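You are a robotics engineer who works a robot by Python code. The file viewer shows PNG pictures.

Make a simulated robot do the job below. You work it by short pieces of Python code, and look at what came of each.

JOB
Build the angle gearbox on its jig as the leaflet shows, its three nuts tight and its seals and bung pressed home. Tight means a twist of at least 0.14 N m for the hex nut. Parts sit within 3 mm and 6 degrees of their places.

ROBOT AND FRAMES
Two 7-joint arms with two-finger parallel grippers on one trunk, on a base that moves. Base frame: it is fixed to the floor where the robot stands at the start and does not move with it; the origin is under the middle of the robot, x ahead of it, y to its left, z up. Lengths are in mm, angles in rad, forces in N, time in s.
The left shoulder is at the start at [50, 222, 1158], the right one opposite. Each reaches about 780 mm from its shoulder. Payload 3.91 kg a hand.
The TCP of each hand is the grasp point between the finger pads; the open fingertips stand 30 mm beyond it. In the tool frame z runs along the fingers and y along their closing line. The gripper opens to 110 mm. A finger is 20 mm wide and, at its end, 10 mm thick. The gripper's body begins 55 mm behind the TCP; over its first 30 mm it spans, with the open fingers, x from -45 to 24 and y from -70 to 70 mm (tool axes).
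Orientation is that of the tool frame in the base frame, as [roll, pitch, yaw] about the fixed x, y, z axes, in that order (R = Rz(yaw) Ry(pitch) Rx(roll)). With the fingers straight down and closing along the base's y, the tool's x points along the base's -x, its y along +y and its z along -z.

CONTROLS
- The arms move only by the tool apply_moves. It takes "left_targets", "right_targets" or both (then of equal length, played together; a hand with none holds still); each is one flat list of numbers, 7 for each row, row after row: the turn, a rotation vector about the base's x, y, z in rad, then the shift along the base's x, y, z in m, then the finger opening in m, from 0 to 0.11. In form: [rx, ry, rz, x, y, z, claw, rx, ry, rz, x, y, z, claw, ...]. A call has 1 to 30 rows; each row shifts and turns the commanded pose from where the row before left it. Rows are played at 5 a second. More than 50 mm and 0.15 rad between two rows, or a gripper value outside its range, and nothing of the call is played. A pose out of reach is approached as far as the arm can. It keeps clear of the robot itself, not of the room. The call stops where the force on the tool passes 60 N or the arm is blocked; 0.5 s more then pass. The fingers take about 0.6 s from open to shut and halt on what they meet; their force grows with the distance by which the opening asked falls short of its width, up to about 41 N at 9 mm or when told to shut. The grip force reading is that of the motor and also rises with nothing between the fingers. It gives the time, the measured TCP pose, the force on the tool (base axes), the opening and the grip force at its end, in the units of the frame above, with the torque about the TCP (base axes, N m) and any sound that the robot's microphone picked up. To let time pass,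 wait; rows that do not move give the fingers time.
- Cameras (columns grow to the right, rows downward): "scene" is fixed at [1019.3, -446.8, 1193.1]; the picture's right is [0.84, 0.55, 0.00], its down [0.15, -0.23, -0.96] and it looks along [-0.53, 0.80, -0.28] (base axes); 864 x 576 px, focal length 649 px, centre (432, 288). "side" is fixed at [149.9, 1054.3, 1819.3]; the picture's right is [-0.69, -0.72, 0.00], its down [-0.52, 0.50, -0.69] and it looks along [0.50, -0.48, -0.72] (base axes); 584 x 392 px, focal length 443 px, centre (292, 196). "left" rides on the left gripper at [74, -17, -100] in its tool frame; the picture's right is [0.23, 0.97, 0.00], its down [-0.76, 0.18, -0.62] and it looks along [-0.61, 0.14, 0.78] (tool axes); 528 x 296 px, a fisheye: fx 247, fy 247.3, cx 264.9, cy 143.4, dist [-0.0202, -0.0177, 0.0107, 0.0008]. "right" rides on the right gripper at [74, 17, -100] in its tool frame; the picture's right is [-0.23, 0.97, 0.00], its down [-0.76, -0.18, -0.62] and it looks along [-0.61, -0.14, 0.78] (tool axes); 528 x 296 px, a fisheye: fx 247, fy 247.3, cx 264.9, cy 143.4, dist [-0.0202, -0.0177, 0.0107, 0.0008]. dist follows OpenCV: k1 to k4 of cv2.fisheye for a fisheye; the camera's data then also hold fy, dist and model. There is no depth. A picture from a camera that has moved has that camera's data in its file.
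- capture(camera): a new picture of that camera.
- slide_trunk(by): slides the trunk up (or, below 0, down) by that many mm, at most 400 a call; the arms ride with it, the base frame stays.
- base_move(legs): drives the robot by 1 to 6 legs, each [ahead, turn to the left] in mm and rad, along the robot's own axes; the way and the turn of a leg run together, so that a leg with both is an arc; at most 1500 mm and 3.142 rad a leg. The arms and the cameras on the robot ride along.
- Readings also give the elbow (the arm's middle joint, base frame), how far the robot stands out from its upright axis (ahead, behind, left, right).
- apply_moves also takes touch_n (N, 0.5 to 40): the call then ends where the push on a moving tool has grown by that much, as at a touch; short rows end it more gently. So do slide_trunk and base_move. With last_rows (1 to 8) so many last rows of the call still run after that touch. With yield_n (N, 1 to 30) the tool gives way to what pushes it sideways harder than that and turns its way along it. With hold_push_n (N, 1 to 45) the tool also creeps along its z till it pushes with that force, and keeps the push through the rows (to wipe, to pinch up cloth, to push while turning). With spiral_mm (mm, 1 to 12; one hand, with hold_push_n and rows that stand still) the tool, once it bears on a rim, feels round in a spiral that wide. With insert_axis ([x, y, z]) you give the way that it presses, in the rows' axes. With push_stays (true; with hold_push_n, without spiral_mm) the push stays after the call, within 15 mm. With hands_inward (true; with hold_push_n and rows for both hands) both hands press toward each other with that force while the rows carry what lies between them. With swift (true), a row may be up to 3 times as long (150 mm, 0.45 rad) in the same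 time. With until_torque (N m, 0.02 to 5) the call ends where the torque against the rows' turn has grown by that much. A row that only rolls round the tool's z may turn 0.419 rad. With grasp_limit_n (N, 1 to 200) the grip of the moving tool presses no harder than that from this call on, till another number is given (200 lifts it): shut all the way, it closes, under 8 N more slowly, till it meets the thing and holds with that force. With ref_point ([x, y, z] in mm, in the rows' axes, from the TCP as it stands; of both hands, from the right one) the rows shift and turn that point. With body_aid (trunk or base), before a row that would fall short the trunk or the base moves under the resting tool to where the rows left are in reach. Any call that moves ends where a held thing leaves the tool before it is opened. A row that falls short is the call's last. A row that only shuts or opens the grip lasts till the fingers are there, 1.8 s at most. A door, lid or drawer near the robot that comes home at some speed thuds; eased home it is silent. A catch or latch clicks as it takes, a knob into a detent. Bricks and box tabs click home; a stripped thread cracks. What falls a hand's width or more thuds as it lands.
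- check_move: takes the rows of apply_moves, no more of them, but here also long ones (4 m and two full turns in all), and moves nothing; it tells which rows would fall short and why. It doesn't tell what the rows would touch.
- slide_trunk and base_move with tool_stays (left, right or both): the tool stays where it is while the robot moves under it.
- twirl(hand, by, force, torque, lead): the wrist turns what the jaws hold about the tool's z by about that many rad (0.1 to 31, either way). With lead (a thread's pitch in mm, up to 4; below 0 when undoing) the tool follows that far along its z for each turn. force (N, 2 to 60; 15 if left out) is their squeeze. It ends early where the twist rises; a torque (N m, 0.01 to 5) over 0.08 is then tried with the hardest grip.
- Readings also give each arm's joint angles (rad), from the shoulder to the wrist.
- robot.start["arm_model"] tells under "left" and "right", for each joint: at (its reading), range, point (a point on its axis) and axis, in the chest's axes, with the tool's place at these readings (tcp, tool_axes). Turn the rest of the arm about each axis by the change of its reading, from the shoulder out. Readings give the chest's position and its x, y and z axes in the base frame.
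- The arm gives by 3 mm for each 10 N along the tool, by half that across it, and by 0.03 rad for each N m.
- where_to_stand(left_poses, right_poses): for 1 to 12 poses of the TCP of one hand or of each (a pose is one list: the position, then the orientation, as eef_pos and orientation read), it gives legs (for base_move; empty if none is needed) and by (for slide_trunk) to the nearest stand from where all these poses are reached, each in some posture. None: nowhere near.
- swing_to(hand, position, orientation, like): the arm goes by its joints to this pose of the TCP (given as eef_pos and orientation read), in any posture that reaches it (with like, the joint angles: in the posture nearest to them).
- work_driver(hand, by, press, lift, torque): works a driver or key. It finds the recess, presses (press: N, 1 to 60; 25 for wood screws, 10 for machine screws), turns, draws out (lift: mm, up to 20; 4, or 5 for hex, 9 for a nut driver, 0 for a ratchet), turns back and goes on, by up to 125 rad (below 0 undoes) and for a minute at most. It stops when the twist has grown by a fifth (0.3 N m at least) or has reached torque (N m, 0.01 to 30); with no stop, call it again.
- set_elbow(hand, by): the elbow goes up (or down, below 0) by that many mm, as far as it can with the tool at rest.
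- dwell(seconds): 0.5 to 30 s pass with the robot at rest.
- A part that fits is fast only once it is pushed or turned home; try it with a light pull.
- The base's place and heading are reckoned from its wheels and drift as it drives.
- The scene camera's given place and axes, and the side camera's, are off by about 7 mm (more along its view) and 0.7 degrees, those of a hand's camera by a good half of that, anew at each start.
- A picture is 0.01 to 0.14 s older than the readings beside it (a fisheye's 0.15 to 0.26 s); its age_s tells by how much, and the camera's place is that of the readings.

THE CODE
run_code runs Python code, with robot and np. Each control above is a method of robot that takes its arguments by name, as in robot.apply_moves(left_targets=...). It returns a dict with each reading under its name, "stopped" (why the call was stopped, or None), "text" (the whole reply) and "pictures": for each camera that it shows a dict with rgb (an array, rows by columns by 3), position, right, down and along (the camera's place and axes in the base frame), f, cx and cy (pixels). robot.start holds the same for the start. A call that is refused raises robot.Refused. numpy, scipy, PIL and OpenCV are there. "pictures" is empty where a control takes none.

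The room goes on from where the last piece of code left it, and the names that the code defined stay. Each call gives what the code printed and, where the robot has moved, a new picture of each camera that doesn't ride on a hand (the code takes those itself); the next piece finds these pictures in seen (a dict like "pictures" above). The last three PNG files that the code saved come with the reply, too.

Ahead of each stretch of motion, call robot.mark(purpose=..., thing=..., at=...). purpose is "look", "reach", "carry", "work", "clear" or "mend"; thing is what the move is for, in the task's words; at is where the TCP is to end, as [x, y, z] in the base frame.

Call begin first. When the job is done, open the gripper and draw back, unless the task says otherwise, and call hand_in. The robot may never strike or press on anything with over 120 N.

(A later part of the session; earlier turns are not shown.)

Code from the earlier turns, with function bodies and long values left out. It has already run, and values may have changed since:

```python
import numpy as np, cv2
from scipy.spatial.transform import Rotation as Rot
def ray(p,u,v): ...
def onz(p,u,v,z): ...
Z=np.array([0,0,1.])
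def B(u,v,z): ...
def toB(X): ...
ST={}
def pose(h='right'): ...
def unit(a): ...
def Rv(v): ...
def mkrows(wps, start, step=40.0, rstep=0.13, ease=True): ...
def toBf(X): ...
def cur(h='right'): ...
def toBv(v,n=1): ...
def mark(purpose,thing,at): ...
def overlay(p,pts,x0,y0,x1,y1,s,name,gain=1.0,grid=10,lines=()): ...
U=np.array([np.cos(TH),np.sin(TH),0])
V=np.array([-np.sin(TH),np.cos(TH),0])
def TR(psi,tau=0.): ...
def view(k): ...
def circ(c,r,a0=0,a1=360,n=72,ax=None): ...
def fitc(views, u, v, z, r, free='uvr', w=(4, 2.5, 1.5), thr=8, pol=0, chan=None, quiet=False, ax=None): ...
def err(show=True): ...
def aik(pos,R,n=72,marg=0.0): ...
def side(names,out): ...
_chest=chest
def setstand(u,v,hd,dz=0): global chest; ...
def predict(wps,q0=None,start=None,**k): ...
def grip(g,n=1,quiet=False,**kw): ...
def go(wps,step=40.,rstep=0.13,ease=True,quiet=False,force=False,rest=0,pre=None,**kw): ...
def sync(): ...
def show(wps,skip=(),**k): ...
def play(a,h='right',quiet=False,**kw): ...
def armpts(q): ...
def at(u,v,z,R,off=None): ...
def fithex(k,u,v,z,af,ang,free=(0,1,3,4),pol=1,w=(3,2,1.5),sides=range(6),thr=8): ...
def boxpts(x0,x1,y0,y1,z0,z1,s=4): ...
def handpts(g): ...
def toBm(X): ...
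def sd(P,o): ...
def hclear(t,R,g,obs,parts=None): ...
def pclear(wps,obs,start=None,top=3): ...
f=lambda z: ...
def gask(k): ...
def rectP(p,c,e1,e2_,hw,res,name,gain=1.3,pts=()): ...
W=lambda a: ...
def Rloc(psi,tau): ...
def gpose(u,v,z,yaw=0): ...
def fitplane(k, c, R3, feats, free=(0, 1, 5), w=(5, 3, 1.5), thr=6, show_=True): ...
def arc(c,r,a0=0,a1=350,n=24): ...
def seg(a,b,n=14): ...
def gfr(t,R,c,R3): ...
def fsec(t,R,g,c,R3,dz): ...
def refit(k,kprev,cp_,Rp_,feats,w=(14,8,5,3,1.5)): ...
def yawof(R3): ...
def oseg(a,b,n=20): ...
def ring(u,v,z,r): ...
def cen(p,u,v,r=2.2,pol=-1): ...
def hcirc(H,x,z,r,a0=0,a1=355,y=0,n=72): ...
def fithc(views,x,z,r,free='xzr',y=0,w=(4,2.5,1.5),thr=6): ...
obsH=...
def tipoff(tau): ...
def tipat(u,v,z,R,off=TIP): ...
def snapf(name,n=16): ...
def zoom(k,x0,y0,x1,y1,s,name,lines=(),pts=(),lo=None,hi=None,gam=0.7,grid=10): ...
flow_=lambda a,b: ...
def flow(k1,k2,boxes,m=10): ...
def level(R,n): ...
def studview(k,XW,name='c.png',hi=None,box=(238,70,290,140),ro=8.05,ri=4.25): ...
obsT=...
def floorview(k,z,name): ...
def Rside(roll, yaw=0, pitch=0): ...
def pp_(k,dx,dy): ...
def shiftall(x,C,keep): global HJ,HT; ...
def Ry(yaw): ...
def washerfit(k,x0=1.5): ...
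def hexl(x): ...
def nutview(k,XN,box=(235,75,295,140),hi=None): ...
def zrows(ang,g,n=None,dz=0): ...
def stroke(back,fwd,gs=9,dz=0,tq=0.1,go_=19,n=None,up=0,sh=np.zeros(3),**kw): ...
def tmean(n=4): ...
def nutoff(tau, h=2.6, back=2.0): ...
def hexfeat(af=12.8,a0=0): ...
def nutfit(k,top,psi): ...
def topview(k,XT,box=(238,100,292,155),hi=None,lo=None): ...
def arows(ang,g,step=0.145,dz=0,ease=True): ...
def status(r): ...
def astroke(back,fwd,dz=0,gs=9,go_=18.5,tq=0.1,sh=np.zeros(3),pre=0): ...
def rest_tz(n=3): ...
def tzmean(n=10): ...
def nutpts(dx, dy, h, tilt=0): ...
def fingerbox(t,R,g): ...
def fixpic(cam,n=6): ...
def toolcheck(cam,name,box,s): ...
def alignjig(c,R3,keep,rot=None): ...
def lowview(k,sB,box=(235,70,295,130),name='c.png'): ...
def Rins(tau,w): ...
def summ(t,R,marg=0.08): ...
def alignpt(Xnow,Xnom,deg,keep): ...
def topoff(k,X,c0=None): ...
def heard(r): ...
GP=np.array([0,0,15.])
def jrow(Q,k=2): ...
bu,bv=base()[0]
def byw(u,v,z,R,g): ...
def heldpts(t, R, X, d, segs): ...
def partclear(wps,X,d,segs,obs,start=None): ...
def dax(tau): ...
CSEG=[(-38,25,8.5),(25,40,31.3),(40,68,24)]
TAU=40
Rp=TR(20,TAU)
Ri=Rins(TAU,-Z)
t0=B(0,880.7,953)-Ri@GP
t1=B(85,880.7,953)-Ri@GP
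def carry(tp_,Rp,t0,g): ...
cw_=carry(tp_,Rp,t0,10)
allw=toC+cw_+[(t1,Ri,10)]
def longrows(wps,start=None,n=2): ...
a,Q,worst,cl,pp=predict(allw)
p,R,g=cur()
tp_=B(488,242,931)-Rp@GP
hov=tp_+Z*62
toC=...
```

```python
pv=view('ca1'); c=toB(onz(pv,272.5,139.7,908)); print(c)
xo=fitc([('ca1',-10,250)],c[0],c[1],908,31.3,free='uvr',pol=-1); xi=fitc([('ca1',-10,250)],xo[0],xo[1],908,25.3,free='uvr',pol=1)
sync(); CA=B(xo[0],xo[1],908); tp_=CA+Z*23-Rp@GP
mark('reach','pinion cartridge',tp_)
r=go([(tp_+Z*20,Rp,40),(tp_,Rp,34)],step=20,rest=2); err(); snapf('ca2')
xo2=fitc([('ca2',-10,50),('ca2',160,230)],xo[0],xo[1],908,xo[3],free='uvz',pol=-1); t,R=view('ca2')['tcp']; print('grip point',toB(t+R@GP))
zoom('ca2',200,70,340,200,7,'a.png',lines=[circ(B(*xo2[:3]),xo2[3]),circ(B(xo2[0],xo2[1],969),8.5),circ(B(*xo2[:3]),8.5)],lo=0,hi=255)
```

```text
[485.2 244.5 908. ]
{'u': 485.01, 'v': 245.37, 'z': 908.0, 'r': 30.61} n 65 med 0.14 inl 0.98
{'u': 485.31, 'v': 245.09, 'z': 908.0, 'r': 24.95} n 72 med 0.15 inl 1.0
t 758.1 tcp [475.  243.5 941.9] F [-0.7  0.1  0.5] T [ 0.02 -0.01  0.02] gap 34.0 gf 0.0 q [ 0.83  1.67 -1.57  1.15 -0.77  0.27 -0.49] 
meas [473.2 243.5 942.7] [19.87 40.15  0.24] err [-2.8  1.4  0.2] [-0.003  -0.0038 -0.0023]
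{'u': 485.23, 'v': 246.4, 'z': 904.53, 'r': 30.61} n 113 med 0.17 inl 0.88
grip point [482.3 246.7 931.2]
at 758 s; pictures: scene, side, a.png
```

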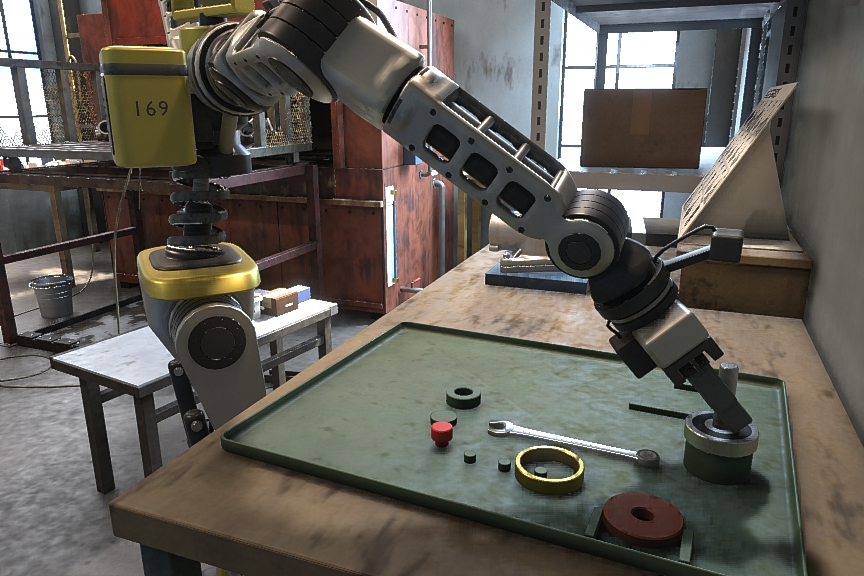

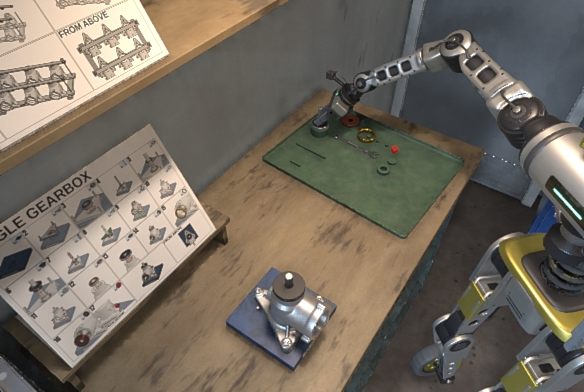

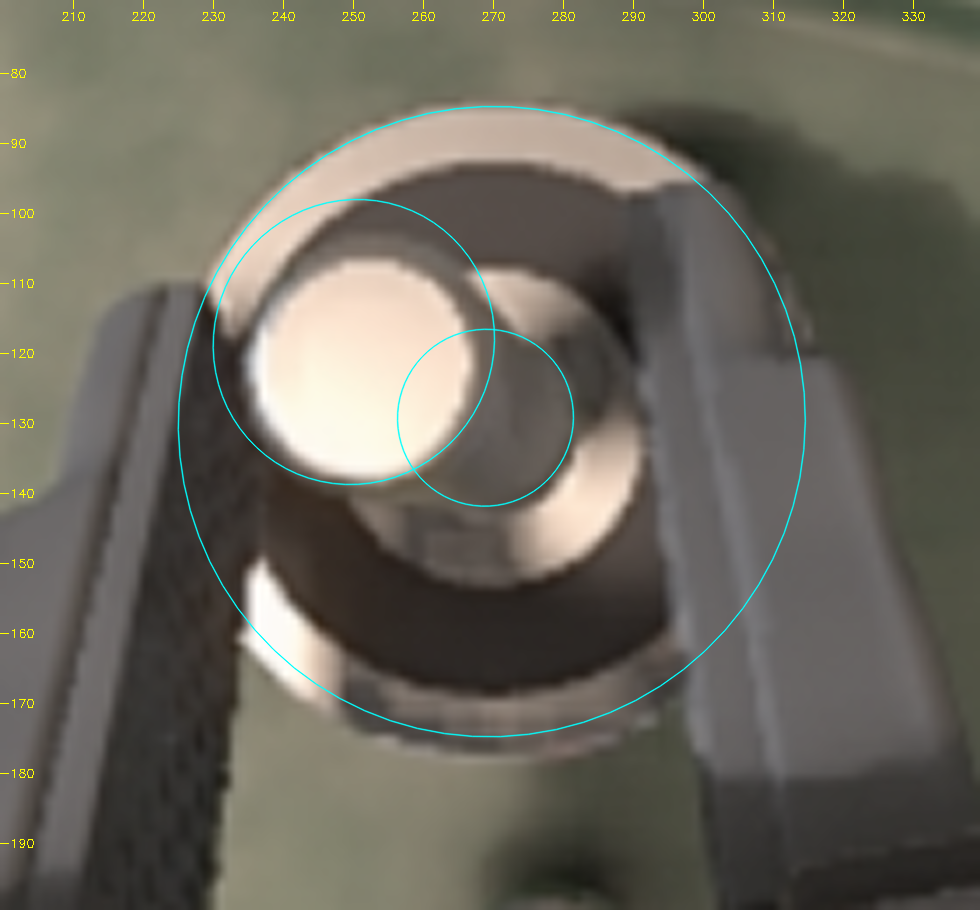

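```python
xi2=fitc([('ca2',-15,55),('ca2',160,230)],484.3,246,908,25.0,free='uvz',pol=1,w=(3,2,1.5))
top=onz(view('ca2'),251.3,122.2,969); print('top',toB(top)); xt=fitc(['ca2'],*toB(top),6.7,free='uvr',pol=-1,w=(3,2))
d=B(xi2[0],xi2[1],931)-(t+R@GP); print(toBv(d))
r=play([[0,0,0,*(d*0.8/1000),0.024],[0,0,0,0,0,0,0.0]]); err(); snapf('ca3'); t,R=view('ca3')['tcp']
xi3=fitc([('ca3',-15,55),('ca3',165,225)],xi2[0],xi2[1],908,25.0,free='uvz',pol=1,w=(3,2,1.5)); xt3=fitc(['ca3'],xt[0],xt[1],969,xt[3],free='uv',pol=-1,w=(5,3,2))
XCf=R.T@(B(xi3[0],xi3[1],908)-t); XCt=R.T@(B(*xt3[:3])-t); print(XCf.round(1),XCt.round(1),unit(XCf-XCt).round(3),dax(40).round(3))
zoom('ca3',200,70,340,200,7,'a.png',lines=[circ(B(*xi3[:3]),25),circ(B(*xt3[:3]),xt3[3])],lo=0,hi=255)
```

```text
{'u': 484.12, 'v': 245.12, 'z': 910.64, 'r': 25.0} n 144 med 0.15 inl 1.0
top [483.7 245.4 969. ]
{'u': 483.68, 'v': 245.5, 'z': 969.0, 'r': 6.48} n 72 med 0.22 inl 0.82
[ 1.8 -1.6 -0.2]
t 758.9 tcp [477.2 242.  943.7] F [0.  0.2 2.9] T [-0.04  0.14  0.03] gap 15.7 gf 41.2 q [ 0.84  1.67 -1.58  1.14 -0.74  0.28 -0.52] 
meas [476.9 241.5 944.2] [19.83 40.29  0.2 ] err [-0.5  0.7  1.9] [-0.0016 -0.0059 -0.003 ]
{'u': 485.35, 'v': 246.11, 'z': 901.98, 'r': 25.0} n 53 med 0.17 inl 0.91
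{'u': 485.93, 'v': 245.22, 'z': 969.0, 'r': 6.48} n 72 med 0.34 inl 0.85
[-16.2  -1.6  33.8] [ 23.5  -0.4 -12.6] [-0.649 -0.021  0.76 ] [-0.643  0.     0.766]
at 759 s; pictures: scene, side, a.png
```

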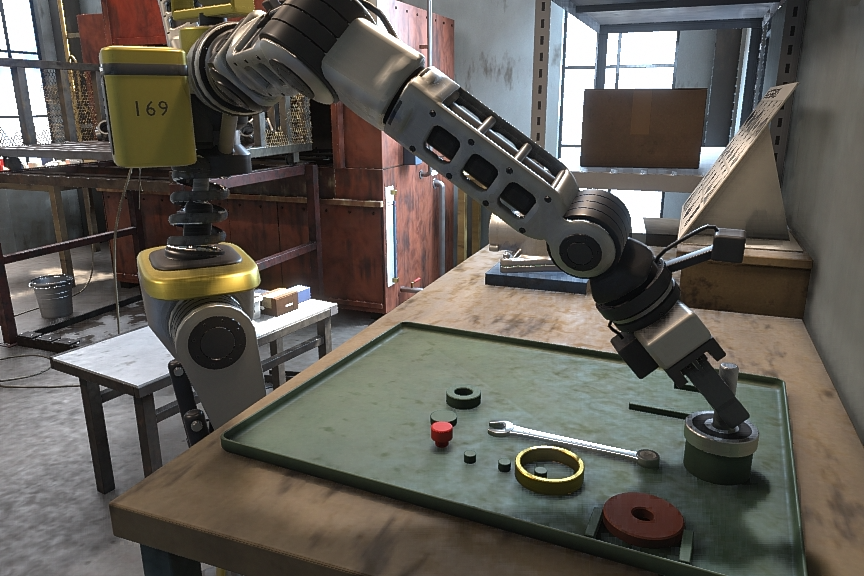

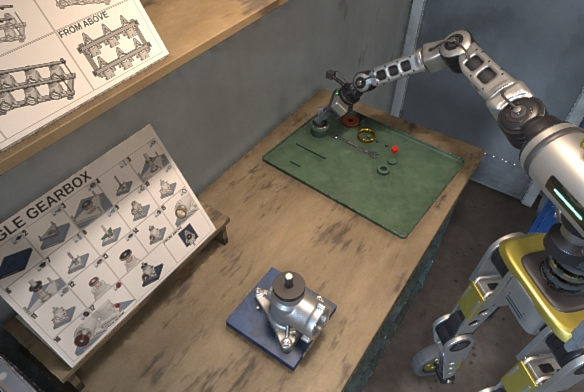

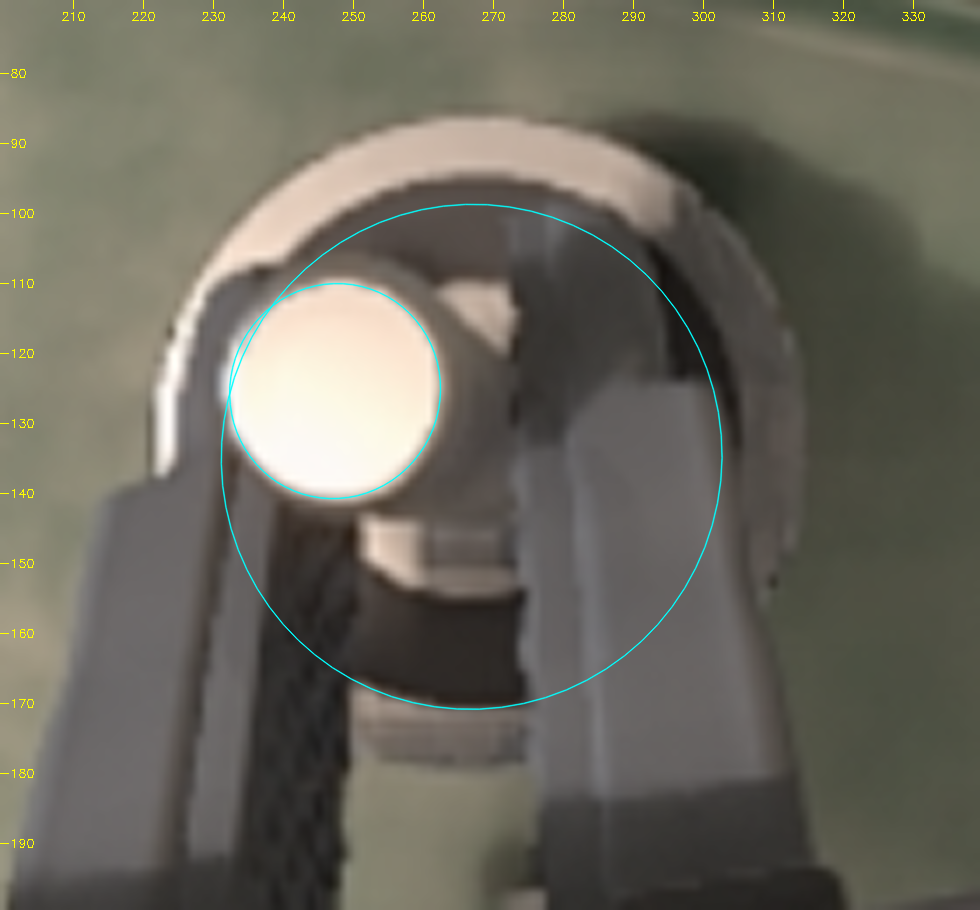

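```python
def partframe(R,d):
    # columns: tool y, 'camera side', axis toward the camera (-d); all in the base frame
    z=-(R@d); y=R[:,1]-z*(R[:,1]@z); y=unit(y); x=np.cross(y,z); return np.stack([x,y,z],1)
def cartfit(k,XCf,XCt,draw=True):
    t,R=view(k)['tcp']; F=partframe(R,unit(XCf-XCt))
    c,_,L=fitplane(k,t+R@XCf,F,[arc((0,0),25.2,a,b,14) for a,b in AR]+[arc((0,0),30.9,a,b,14) for a,b in AR2],free=(0,1,2),w=(3,2,1.5),thr=8)
    c2,_,L2=fitplane(k,t+R@XCt,F,[arc((0,0),6.5)],free=(0,1),w=(3,2,1.5),thr=5)
    if draw: zoom(k,200,70,340,200,7,'a.png',lines=L+L2,lo=0,hi=255)
    Xf,Xt=R.T@(c-t),R.T@(c2-t); d=unit(Xf-Xt); print('face',Xf.round(1),'end',Xt.round(1),'tau',np.degrees(np.arctan2(-d[0],d[2])).round(2),'dy',np.degrees(d[1]).round(2)); return Xf,Xt
t,R=view('ca3')['tcp']; F=partframe(R,dax(40)); print((R.T@F).round(2))
AR=[(145,200),(-12,15)]; AR2=[(130,230),(-12,15)]
XCf,XCt=cartfit('ca3',R.T@(onz(view('ca3'),267,132.7,908.5)-t),XCt)
```

```text
[[-0.77  0.    0.64]
 [ 0.    1.    0.  ]
 [-0.64  0.   -0.77]]
plane ca3 [-0.22  0.19  1.42] [0. 0. 0.] 44 0.23 0.91
plane ca3 [ 0.02 -0.02  0.  ] [0. 0. 0.] 24 0.28 0.88
face [-14.4   0.1  32.8] end [ 23.4  -0.4 -12.6] tau 39.79 dy 0.51
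at 759 s; pictures: a.png
```

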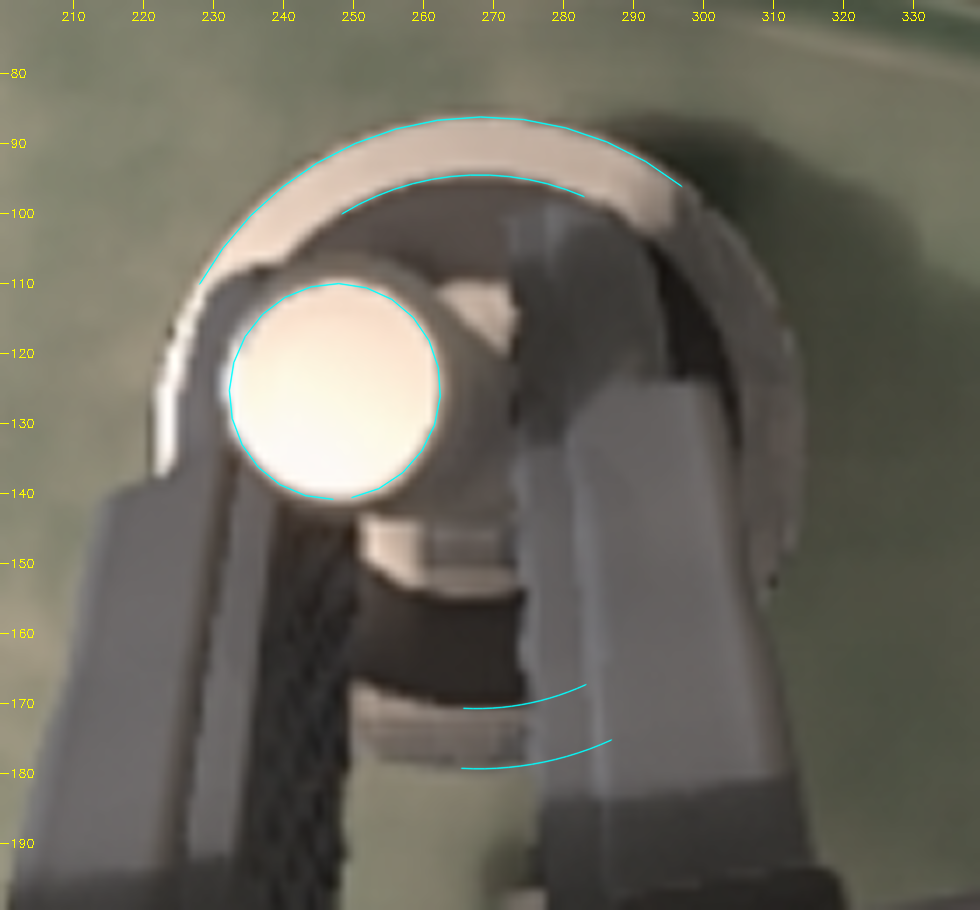

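```python
AR=[(145,200),(-25,-3)]; AR2=[(130,230),(-22,-3)]
Ri=Rins(40,-Z); t0=B(-15,880.7,953)-Ri@GP
mark('carry','pinion cartridge',t0)
p,R,g=cur(); r=go([(p+Z*25,R,0),(p+Z*62-U*6+V*6,R,0)],step=22,rest=2); print([l for l in r['text'].split('\n') if 'mean' in l and 'right' in l])
snapf('ca4'); XCf,XCt=cartfit('ca4',XCf,XCt); t,R=view('ca4')['tcp']; cf=t+R@XCf; print(toB(cf))
Sn=fixpic('S0',8); overlay(Sn,[],660,280,790,450,7,'b.png',grid=10,lines=[circ(cf,31.3),circ(cf-Z*14,31.3),circ(cf-Z*40,15)])
```

```text
t 760.1 tcp [ 468.8  249.2 1001.9] F [ 0.4 -0.7 -4.5] T [-0.05  0.01 -0.01] gap 15.7 gf 40.6 q [ 0.78  1.82 -1.37  1.3  -1.07  0.39 -0.2 ] 
['right_mean force: [0.07, 0.4, -4.74]']
plane ca4 [-0.02 -0.16 -0.14] [0. 0. 0.] 55 0.16 0.98
plane ca4 [-0.    0.01  0.  ] [0. 0. 0.] 24 0.31 0.79
face [-14.4  -0.   32.9] end [ 23.4  -0.4 -12.6] tau 39.77 dy 0.35
[477.9 251.2 967.1]
at 760 s; pictures: scene, side, a.png, b.png
```

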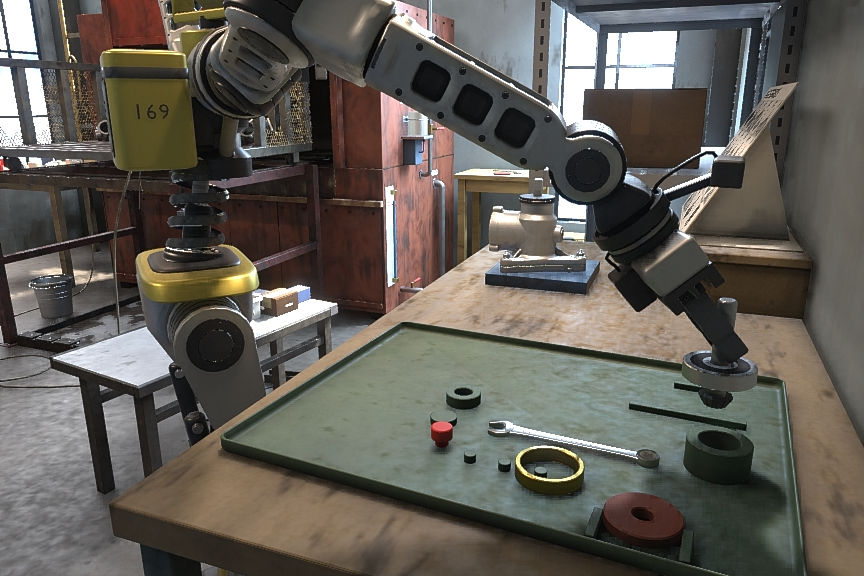

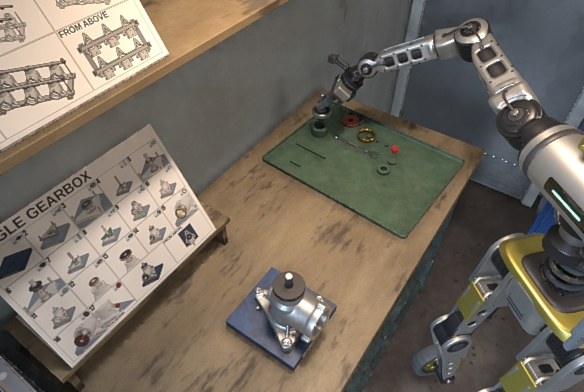

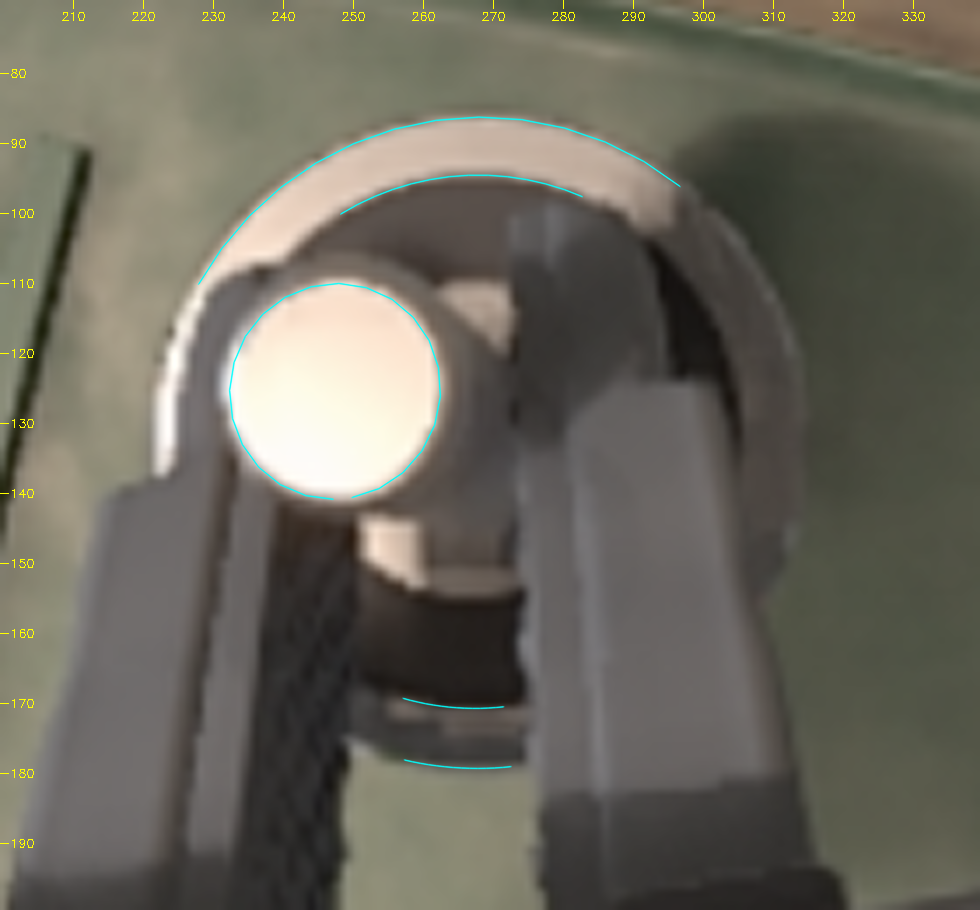

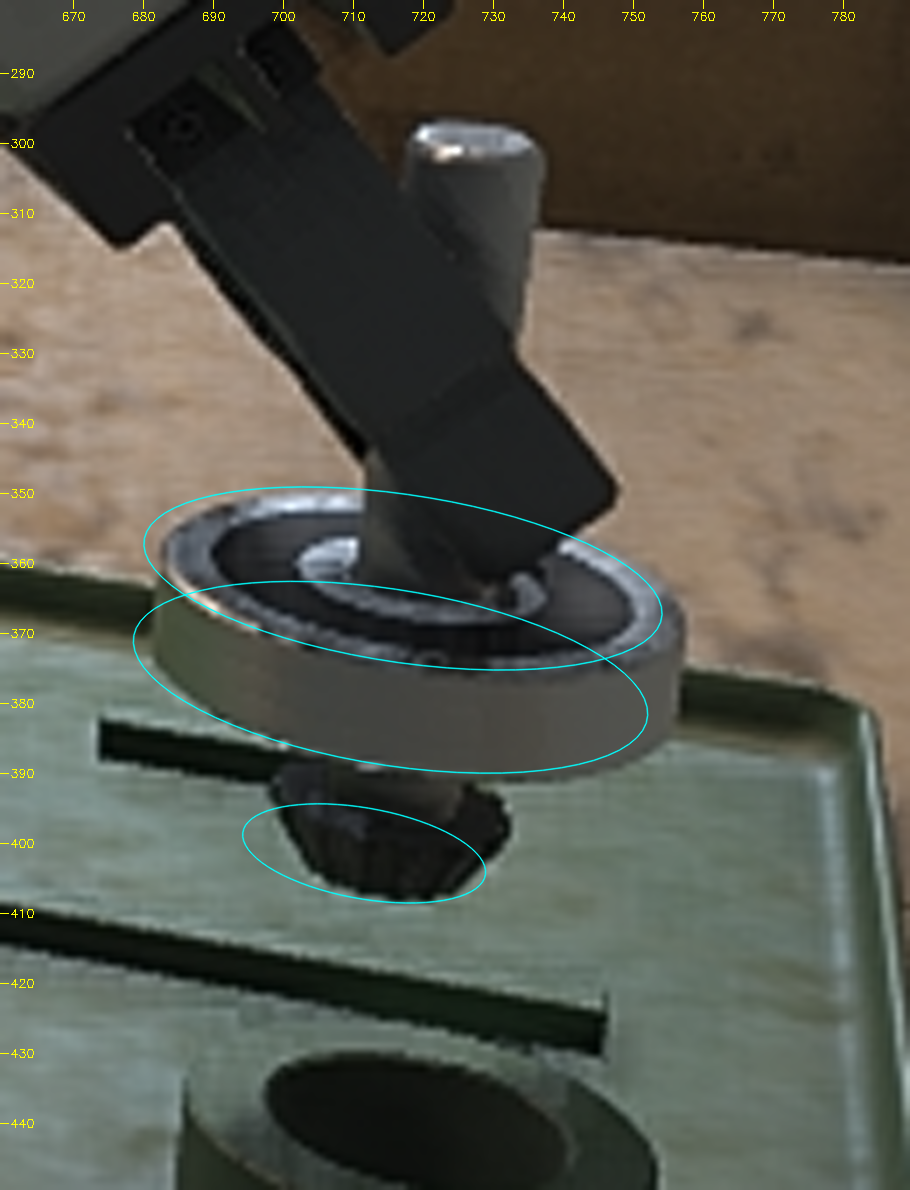

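```python
dC=unit(XCf-XCt); CSEG=[(-60,0,8.5),(0,15,31.3),(15,43,16)]
obsH2={k:((v[0],(v[1][0]-4,v[1][1]+2,v[1][2]),*v[2:]) if v[0]=='h' else (v[0]-4,v[1]+2,*v[2:])) for k,v in obsH.items()}; obsH2['cap']=(167.2,880.7,34,1023)
look=B(18,822,958)-Ri@XCf
wps=[byw(320,450,1170,TR(65,20),0),byw(110,660,1160,TR(125,-15),0),byw(-105,775,1112,TR(168,-43),0),(look,Ri,0)]
print([toB(w[0]).round().tolist() for w in wps]); show(wps); partclear(wps,XCf,dC,CSEG,obsH2); pclear(wps,obsH2)
print(robot.check_move(right_targets=longrows(wps+[(B(26,880.7,953)-Ri@XCf,Ri,0),(B(110,880.7,953)-Ri@XCf,Ri,0)],n=3))['text'][:600])
```

```text
[[348.0, 509.0, 992.0], [138.0, 620.0, 976.0], [22.0, 748.0, 973.0], [-16.0, 822.0, 968.0]]
rows 27 worst 0.1 arm clear (128, 'tray') qend [ 1.45 -0.19 -1.95  1.42 -2.16  1.91 -0.65] margin [1.52 0.21 0.62 0.52 0.7  0.03 2.35] maxwd 482 elbow z 1131
   hand clear (15, 'cart')
part [(21.8, 'boss', [-14.0, 817.0, 968.0]), (22.5, 'boss', [-16.0, 822.0, 968.0])]
[(68.2, 'f+', 'boss', [-9.0, 806.0, 969.0]), (72.3, 'f-', 'boss', [-14.0, 817.0, 968.0]), (75.9, 'f+', 'lugR', [-9.0, 806.0, 969.0])]
every row is in reach
at 760 s; pictures: scene, side
```

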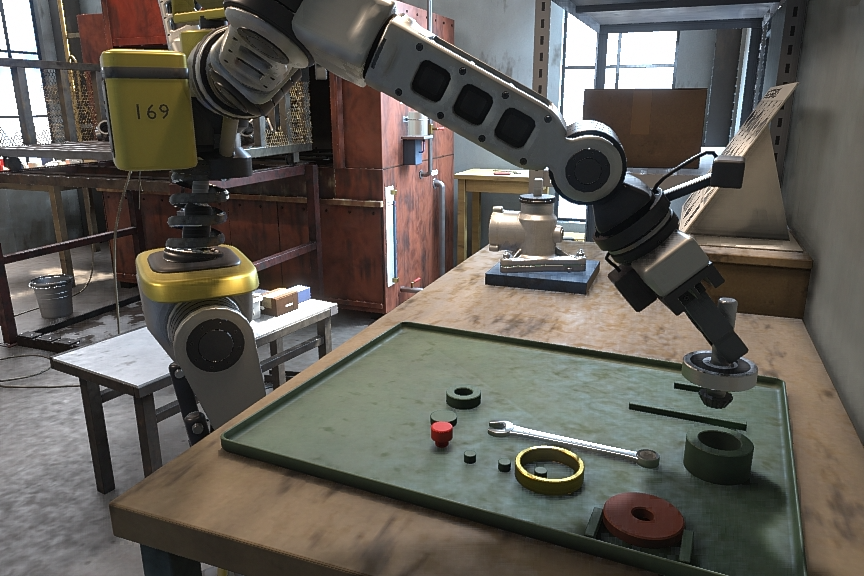

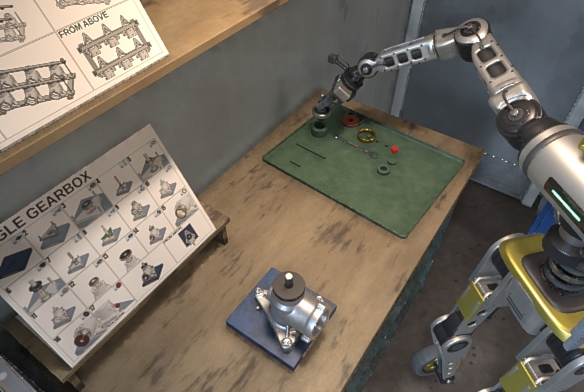

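```python
def LR(al,be,roll): return TR(al,be)@Rv([0,0,-np.radians(roll)])
print(np.abs(LR(0,50,180)-Ri).max().round(4))
def sidepath(look,g,al0=20):
    return [byw(300,430,1155,LR(32,36,35),g),byw(110,620,1150,LR(30,35,90),g),byw(-95,745,1115,LR(14,42,150),g),(look,Ri,g)]
wps=sidepath(look,0)
print([toB(w[0]).round().tolist() for w in wps]); show(wps); partclear(wps,XCf,dC,CSEG,obsH2); pclear(wps,obsH2); a,Q,worst,cl,pp=predict(wps); jrow(Q,3)
```

```text
0.0
[[395.0, 489.0, 1001.0], [204.0, 674.0, 994.0], [28.0, 776.0, 974.0], [-16.0, 822.0, 968.0]]
rows 24 worst 0.2 arm clear (128, 'tray') qend [ 1.38 -0.17 -1.87  1.42 -2.26  1.98 -0.7 ] margin [1.59 0.23 0.69 0.42 0.17 0.03 2.31] maxwd 482 elbow z 1099
   hand clear (15, 'cart')
part [(19.5, 'boss', [-8.0, 812.0, 969.0]), (20.8, 'boss', [-14.0, 819.0, 968.0])]
[(58.0, 'f+', 'boss', [17.0, 785.0, 972.0]), (65.5, 'f-', 'boss', [10.0, 792.0, 972.0]), (68.4, 'f+', 'lugR', [10.0, 792.0, 972.0])]
[[ 0.74  1.81 -1.3   1.35 -1.18  0.39 -0.15]
 [ 0.61  1.72 -1.03  1.6  -1.78  0.53  0.15]
 [ 0.66  1.53 -0.9   1.77 -2.06  0.82  0.07]
 [ 0.74  1.3  -0.91  1.96 -2.33  1.14 -0.03]
 [ 0.85  1.02 -1.03  2.08 -2.51  1.47 -0.19]
 [ 0.97  0.69 -1.23  2.08 -2.64  1.78 -0.35]
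 [ 1.1   0.35 -1.48  1.94 -2.65  1.98 -0.47]
 [ 1.34  0.   -1.79  1.62 -2.35  1.97 -0.55]]
at 760 s; pictures: none, as the robot has not moved
```

```python
for a2,b2,a3,b3,zz,u3 in[(30,35,14,42,1150,-95),(30,20,14,35,1150,-80),(40,15,25,35,1140,-70),(60,15,30,38,1130,-75),(60,25,30,42,1120,-85)]:
    w=[byw(300,430,zz,LR(a2/2+15,(40+b2)/2,55-(a2/2+15)+10),0),byw(130,640,zz,LR(a2,b2,120-a2),0),byw(u3,745,1112,LR(a3,b3,165-a3),0),(look,Ri,0)]
    a,Q,worst,cl,pp=predict(w); print((a2,b2,a3,b3,zz),len(a),round(worst,1),'J6max',Q[:,5].max().round(2),'J5min',Q[:,4].min().round(2),Q[-1].round(2),[toB(x[0]).round().tolist() for x in w[:3]]); partclear(w,XCf,dC,CSEG,obsH2)
```

```text
(30, 35, 14, 42, 1150) 24 0.2 J6max 1.98 J5min -2.69 [ 1.38 -0.17 -1.87  1.42 -2.27  1.98 -0.7 ] [[400.0, 488.0, 999.0], [224.0, 694.0, 994.0], [28.0, 776.0, 971.0]]
part [(19.8, 'boss', [-8.0, 811.0, 968.0]), (20.8, 'boss', [-14.0, 819.0, 968.0])]
(30, 20, 14, 35, 1150) 24 0.2 J6max 1.98 J5min -2.56 [ 1.38 -0.17 -1.87  1.42 -2.27  1.98 -0.7 ] [[382.0, 478.0, 986.0], [186.0, 672.0, 972.0], [26.0, 771.0, 956.0]]
part [(21.0, 'boss', [-10.0, 812.0, 965.0]), (21.3, 'boss', [-14.0, 819.0, 967.0])]
(40, 15, 25, 35, 1140) 25 0.3 J6max 1.98 J5min -2.57 [ 1.38 -0.17 -1.87  1.42 -2.27  1.98 -0.7 ] [[372.0, 480.0, 972.0], [168.0, 672.0, 956.0], [29.0, 791.0, 956.0]]
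part [(15.2, 'boss', [-2.0, 813.0, 962.0]), (15.7, 'boss', [-6.0, 816.0, 964.0])]
(60, 15, 30, 38, 1130) 26 0.3 J6max 1.98 J5min -2.61 [ 1.38 -0.17 -1.87  1.42 -2.27  1.98 -0.7 ] [[362.0, 492.0, 962.0], [155.0, 683.0, 946.0], [26.0, 804.0, 962.0]]
part [(4.1, 'floor', [166.0, 672.0, 946.0]), (4.1, 'floor', [175.0, 664.0, 947.0])]
(60, 25, 30, 42, 1120) 26 0.2 J6max 1.98 J5min -2.66 [ 1.38 -0.17 -1.87  1.42 -2.27  1.98 -0.7 ] [[372.0, 502.0, 960.0], [170.0, 710.0, 948.0], [25.0, 809.0, 971.0]]
part [(2.8, 'boss', [38.0, 802.0, 970.0]), (4.6, 'boss', [31.0, 806.0, 971.0])]
at 760 s; pictures: none, as the robot has not moved
```

```python
def sidepath(look,g): return [byw(305,435,1160,LR(30,30,35),g),byw(125,640,1160,LR(20,20,100),g),byw(-85,745,1122,LR(10,37,157),g),(look,Ri,g)]
wps=sidepath(look,0); a,Q,worst,cl,pp=predict(wps); partclear(wps,XCf,dC,CSEG,obsH2); print(len(a),worst)
c=robot.check_move(right_targets=[float(x) for x in a.ravel()]); print(c['text'][:300])
if 'every row' in c['text']:
    r=go(wps,rest=3); err(); print(toB(ST['right_elbow']),[l for l in r['text'].split('\n') if 'mean' in l and 'right' in l]); snapf('ca5'); XCf,XCt=cartfit('ca5',XCf,XCt)
    MO=B(83.2,880.7,953)
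    zoom('ca5',190,50,400,220,6,'b.png',lines=[circ(MO,32.5,ax=(V,Z)),circ(MO,40.5,ax=(V,Z))],lo=0,hi=255)
```

```text
part [(20.9, 'boss', [-14.0, 818.0, 968.0]), (22.3, 'boss', [-7.0, 808.0, 968.0])]
24 0.12366668724133703
every row is in reach
t 766.4 tcp [-16.4 822.6 968.2] F [-0.5  0.7 -4.2] T [-0.    0.21 -0.03] gap 15.7 gf 41.1 q [ 1.53 -0.23 -2.05  1.42 -2.04  1.82 -0.59] 
meas [-17.9 822.3 968.9] [-179.84  -49.72    0.11] err [-1.4  0.2  0.8] [0.0019 0.0049 0.0028]
[  29.7  651.7 1218.9] ['right_mean force: [0.0, 0.39, -4.94]']
plane ca5 [-0.27 -0.18 -0.36] [0. 0. 0.] 52 0.36 0.87
plane ca5 [-0.61  0.5   0.  ] [0. 0. 0.] 23 0.51 0.57
face [-14.5  -0.2  33.3] end [ 23.9   0.1 -12.2] tau 40.1 dy -0.3
at 766 s; pictures: scene, side, a.png, b.png
```

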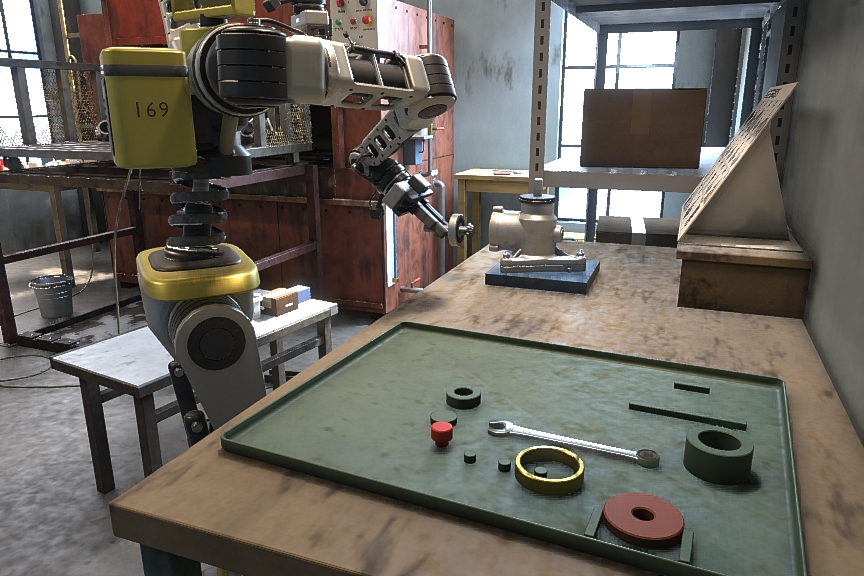

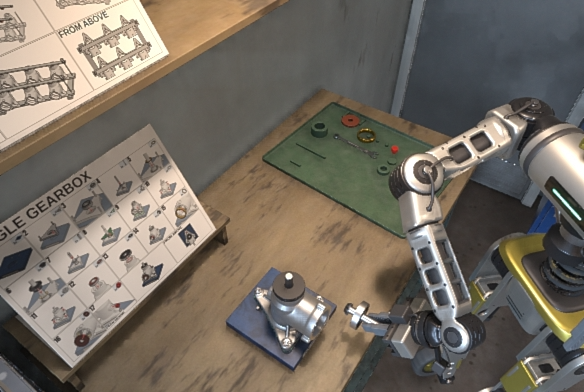

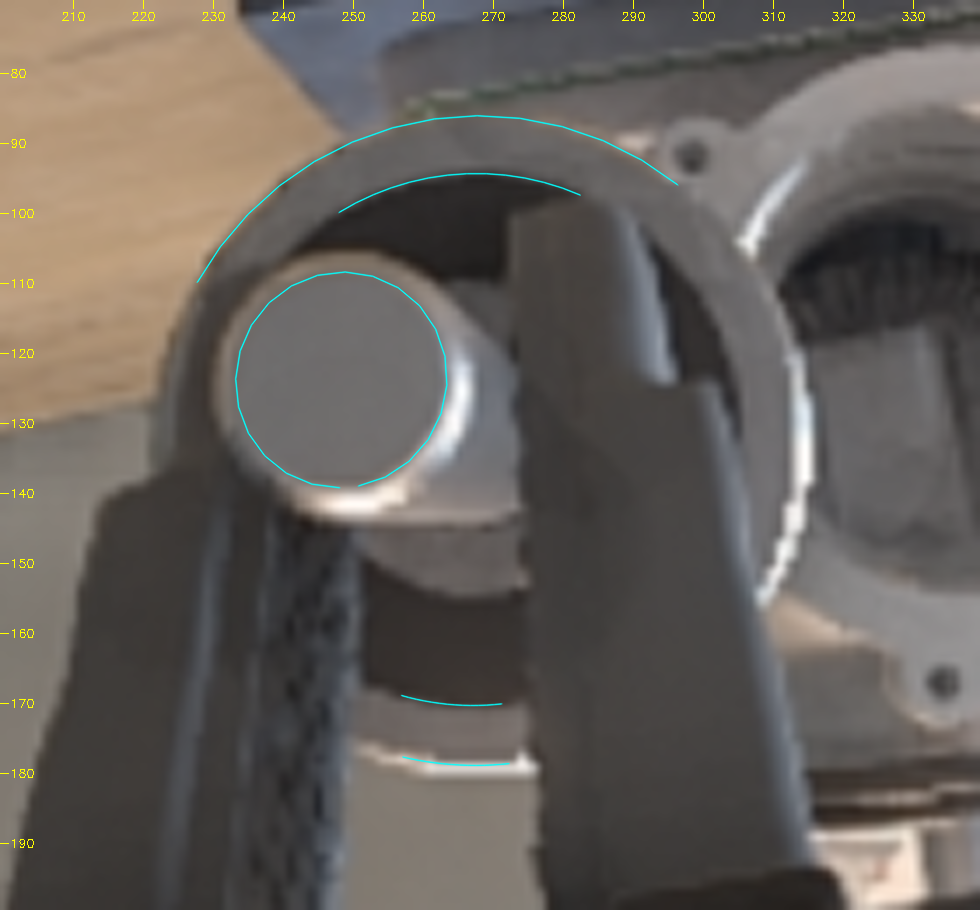

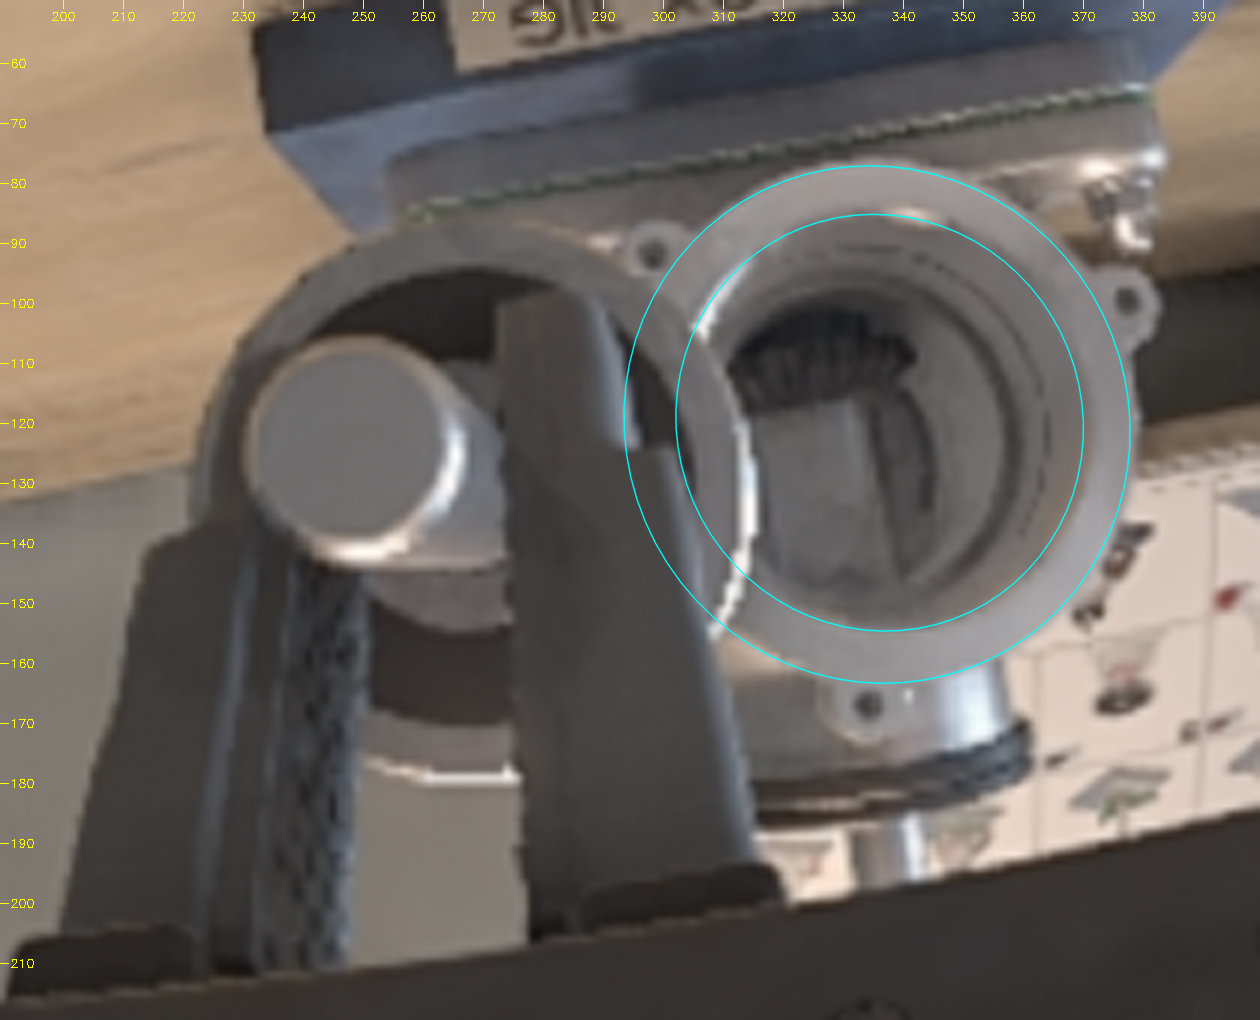

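```python
def fitv(views,u,v,z,r,free='vz',w=(3,2,1.5),thr=5,pol=0,quiet=False):
    return fitc(views,u,v,z,r,free=free,w=w,thr=thr,pol=pol,ax=(V,Z),quiet=quiet)
def onu(p,x,y,u):
    o,d=p['position'],ray(p,x,y) ; d=np.ravel(d[1] if isinstance(d,tuple) else d); s=(u-toBf(o)[0])/(d@U); return o+s*d
xo=fitv([('ca5',-120,-25),('ca5',0,70)],83.2,880.7,953,40.5,'vzr'); xi=fitv([('ca5',-125,120)],83.2,xo[1],xo[2],32.5,'vzr',w=(2,1.5),thr=3)
pv=view('ca5'); LUG=[onu(pv,x_,y_,83.2) for x_,y_ in[(298.5,92.0),(377.4,99.4),(334.3,167.0)]]
Lb=np.array([toBf(l) for l in LUG]); print(Lb.round(1),Lb.mean(0).round(2),np.linalg.norm(Lb-Lb.mean(0),axis=1).round(1))
for u0,r0 in[(101,32),(122,31),(124,27.5)]:
    x=fitv([('ca5',-85,40)],u0,xo[1],xo[2],r0,'ur',w=(2,1.5),thr=2)
zoom('ca5',290,70,390,175,10,'a.png',lo=30,hi=190)
zoom('ca5',290,70,390,175,10,'b.png',lo=30,hi=190,lines=[circ(B(u_,xo[1],xo[2]),r_,ax=(V,Z)) for u_,r_ in[(83.2,xo[3]),(83.2,xi[3]),(103,32),(123,32)]]); side(['a.png','b.png'],'c.png')
```

```text
{'u': 83.2, 'v': 881.67, 'z': 952.75, 'r': 41.04} n 132 med 0.17 inl 0.94
{'u': 83.2, 'v': 882.18, 'z': 952.82, 'r': 32.95} n 65 med 0.21 inl 0.83
[[ 83.2 850.4 921.4]
 [ 83.2 924.7 941. ]
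 [ 83.2 870.4 995.7]] [ 83.2  881.85 952.7 ] [44.4 44.4 44.5]
{'u': 104.34, 'v': 881.67, 'z': 952.75, 'r': 31.98} n 69 med 0.09 inl 0.91
{'u': 131.14, 'v': 881.67, 'z': 952.75, 'r': 33.66} n 72 med 0.17 inl 0.99
{'u': 119.7, 'v': 881.67, 'z': 952.75, 'r': 26.91} n 70 med 0.25 inl 0.96
at 766 s; pictures: none, as the robot has not moved
```

View /tmp/c.png

```text
The path /tmp/c.png does not exist. Please provide a valid path.
```

```python
zoom('ca5',290,70,390,175,9,'a.png',lo=30,hi=190)
zoom('ca5',290,70,390,175,9,'b.png',lo=30,hi=190,lines=[circ(B(u_,881.85,952.7),r_,ax=(V,Z)) for u_,r_ in[(83.2,33),(104,32),(120,32),(120,27)]]); side(['a.png','b.png'],'d.png')
```

```text
at 766 s; pictures: d.png
```

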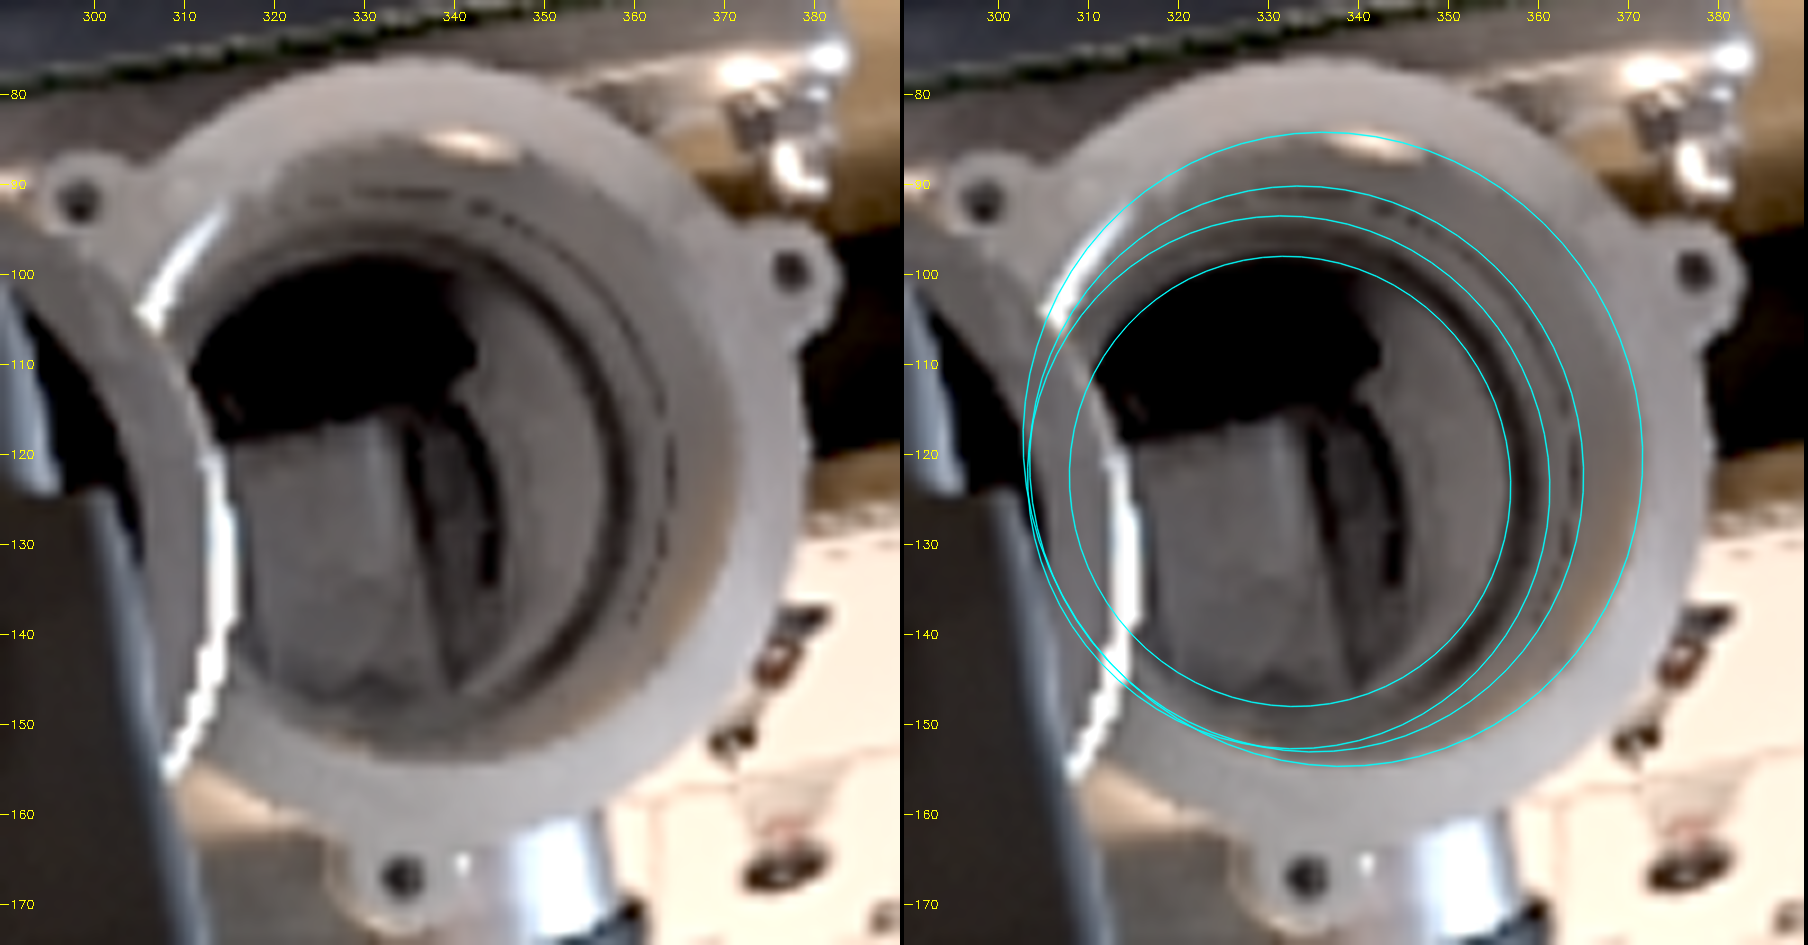

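```python
MO=B(83.2,881.85,952.7); XCf=np.array([-14.45,-0.1,33.0]); dC=dax(40); sync()
def atface(u,dv=0,dz=0,X=None): return MO+U*(u-83.2)+V*dv+Z*dz-Ri@(XCf if X is None else X)
wps=[(atface(25,-14,1),Ri,0),(atface(42,0),Ri,0),(atface(62),Ri,0)]
show(wps); partclear(wps[:1],XCf,dC,CSEG,obsH2)
mark('carry','pinion cartridge',atface(105))
r=go(wps,step=20,rest=3); err(); snapf('ca6')
def mouthfit(k,arcs=[(-125,-20),(0,60)],c0=None):
    c0=toB(MO) if c0 is None else c0
    x=fitv([(k,a,b) for a,b in arcs],83.2,c0[1],c0[2],41.0,'vz',w=(4,2.5,1.5)); return B(*x[:3])
t,R=view('ca6')['tcp']; cf=t+R@XCf; print('face',toB(cf),'axis',toBv(R@dC,4))
zoom('ca6',195,55,345,205,7,'a.png',lines=[circ(MO,41,ax=(V,Z)),circ(cf,30.9,ax=(V,Z))]+[circ(l,2,ax=(V,Z)) for l in LUG],lo=0,hi=255)
```

```text
rows 3 worst 0.1 arm clear (118, 'jboss') qend [ 1.49 -0.3  -2.08  1.06 -2.07  1.68 -0.84] margin [1.46 0.06 0.49 1.02 0.79 0.23 2.16] maxwd 526 elbow z 1207
   hand clear (15, 'jboss')
part [(15.3, 'boss', [-10.0, 868.0, 964.0]), (16.2, 'boss', [-10.0, 863.0, 964.0])]
t 768.1 tcp [ 28.3 880.4 962.1] F [ 0.4 -0.3 -4.8] T [-0.01  0.2  -0.01] gap 15.7 gf 41.0 q [ 1.5  -0.29 -2.09  1.06 -2.07  1.67 -0.83] 
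meas [ 28.4 880.2 962.8] [179.98 -50.14   0.03] err [ 0.9 -1.8 -0. ] [ 0.0006 -0.0024 -0.0004]
face [ 63.  880.1 952.7] axis [ 1.     -0.0004  0.0024]
at 768 s; pictures: scene, side, a.png
```

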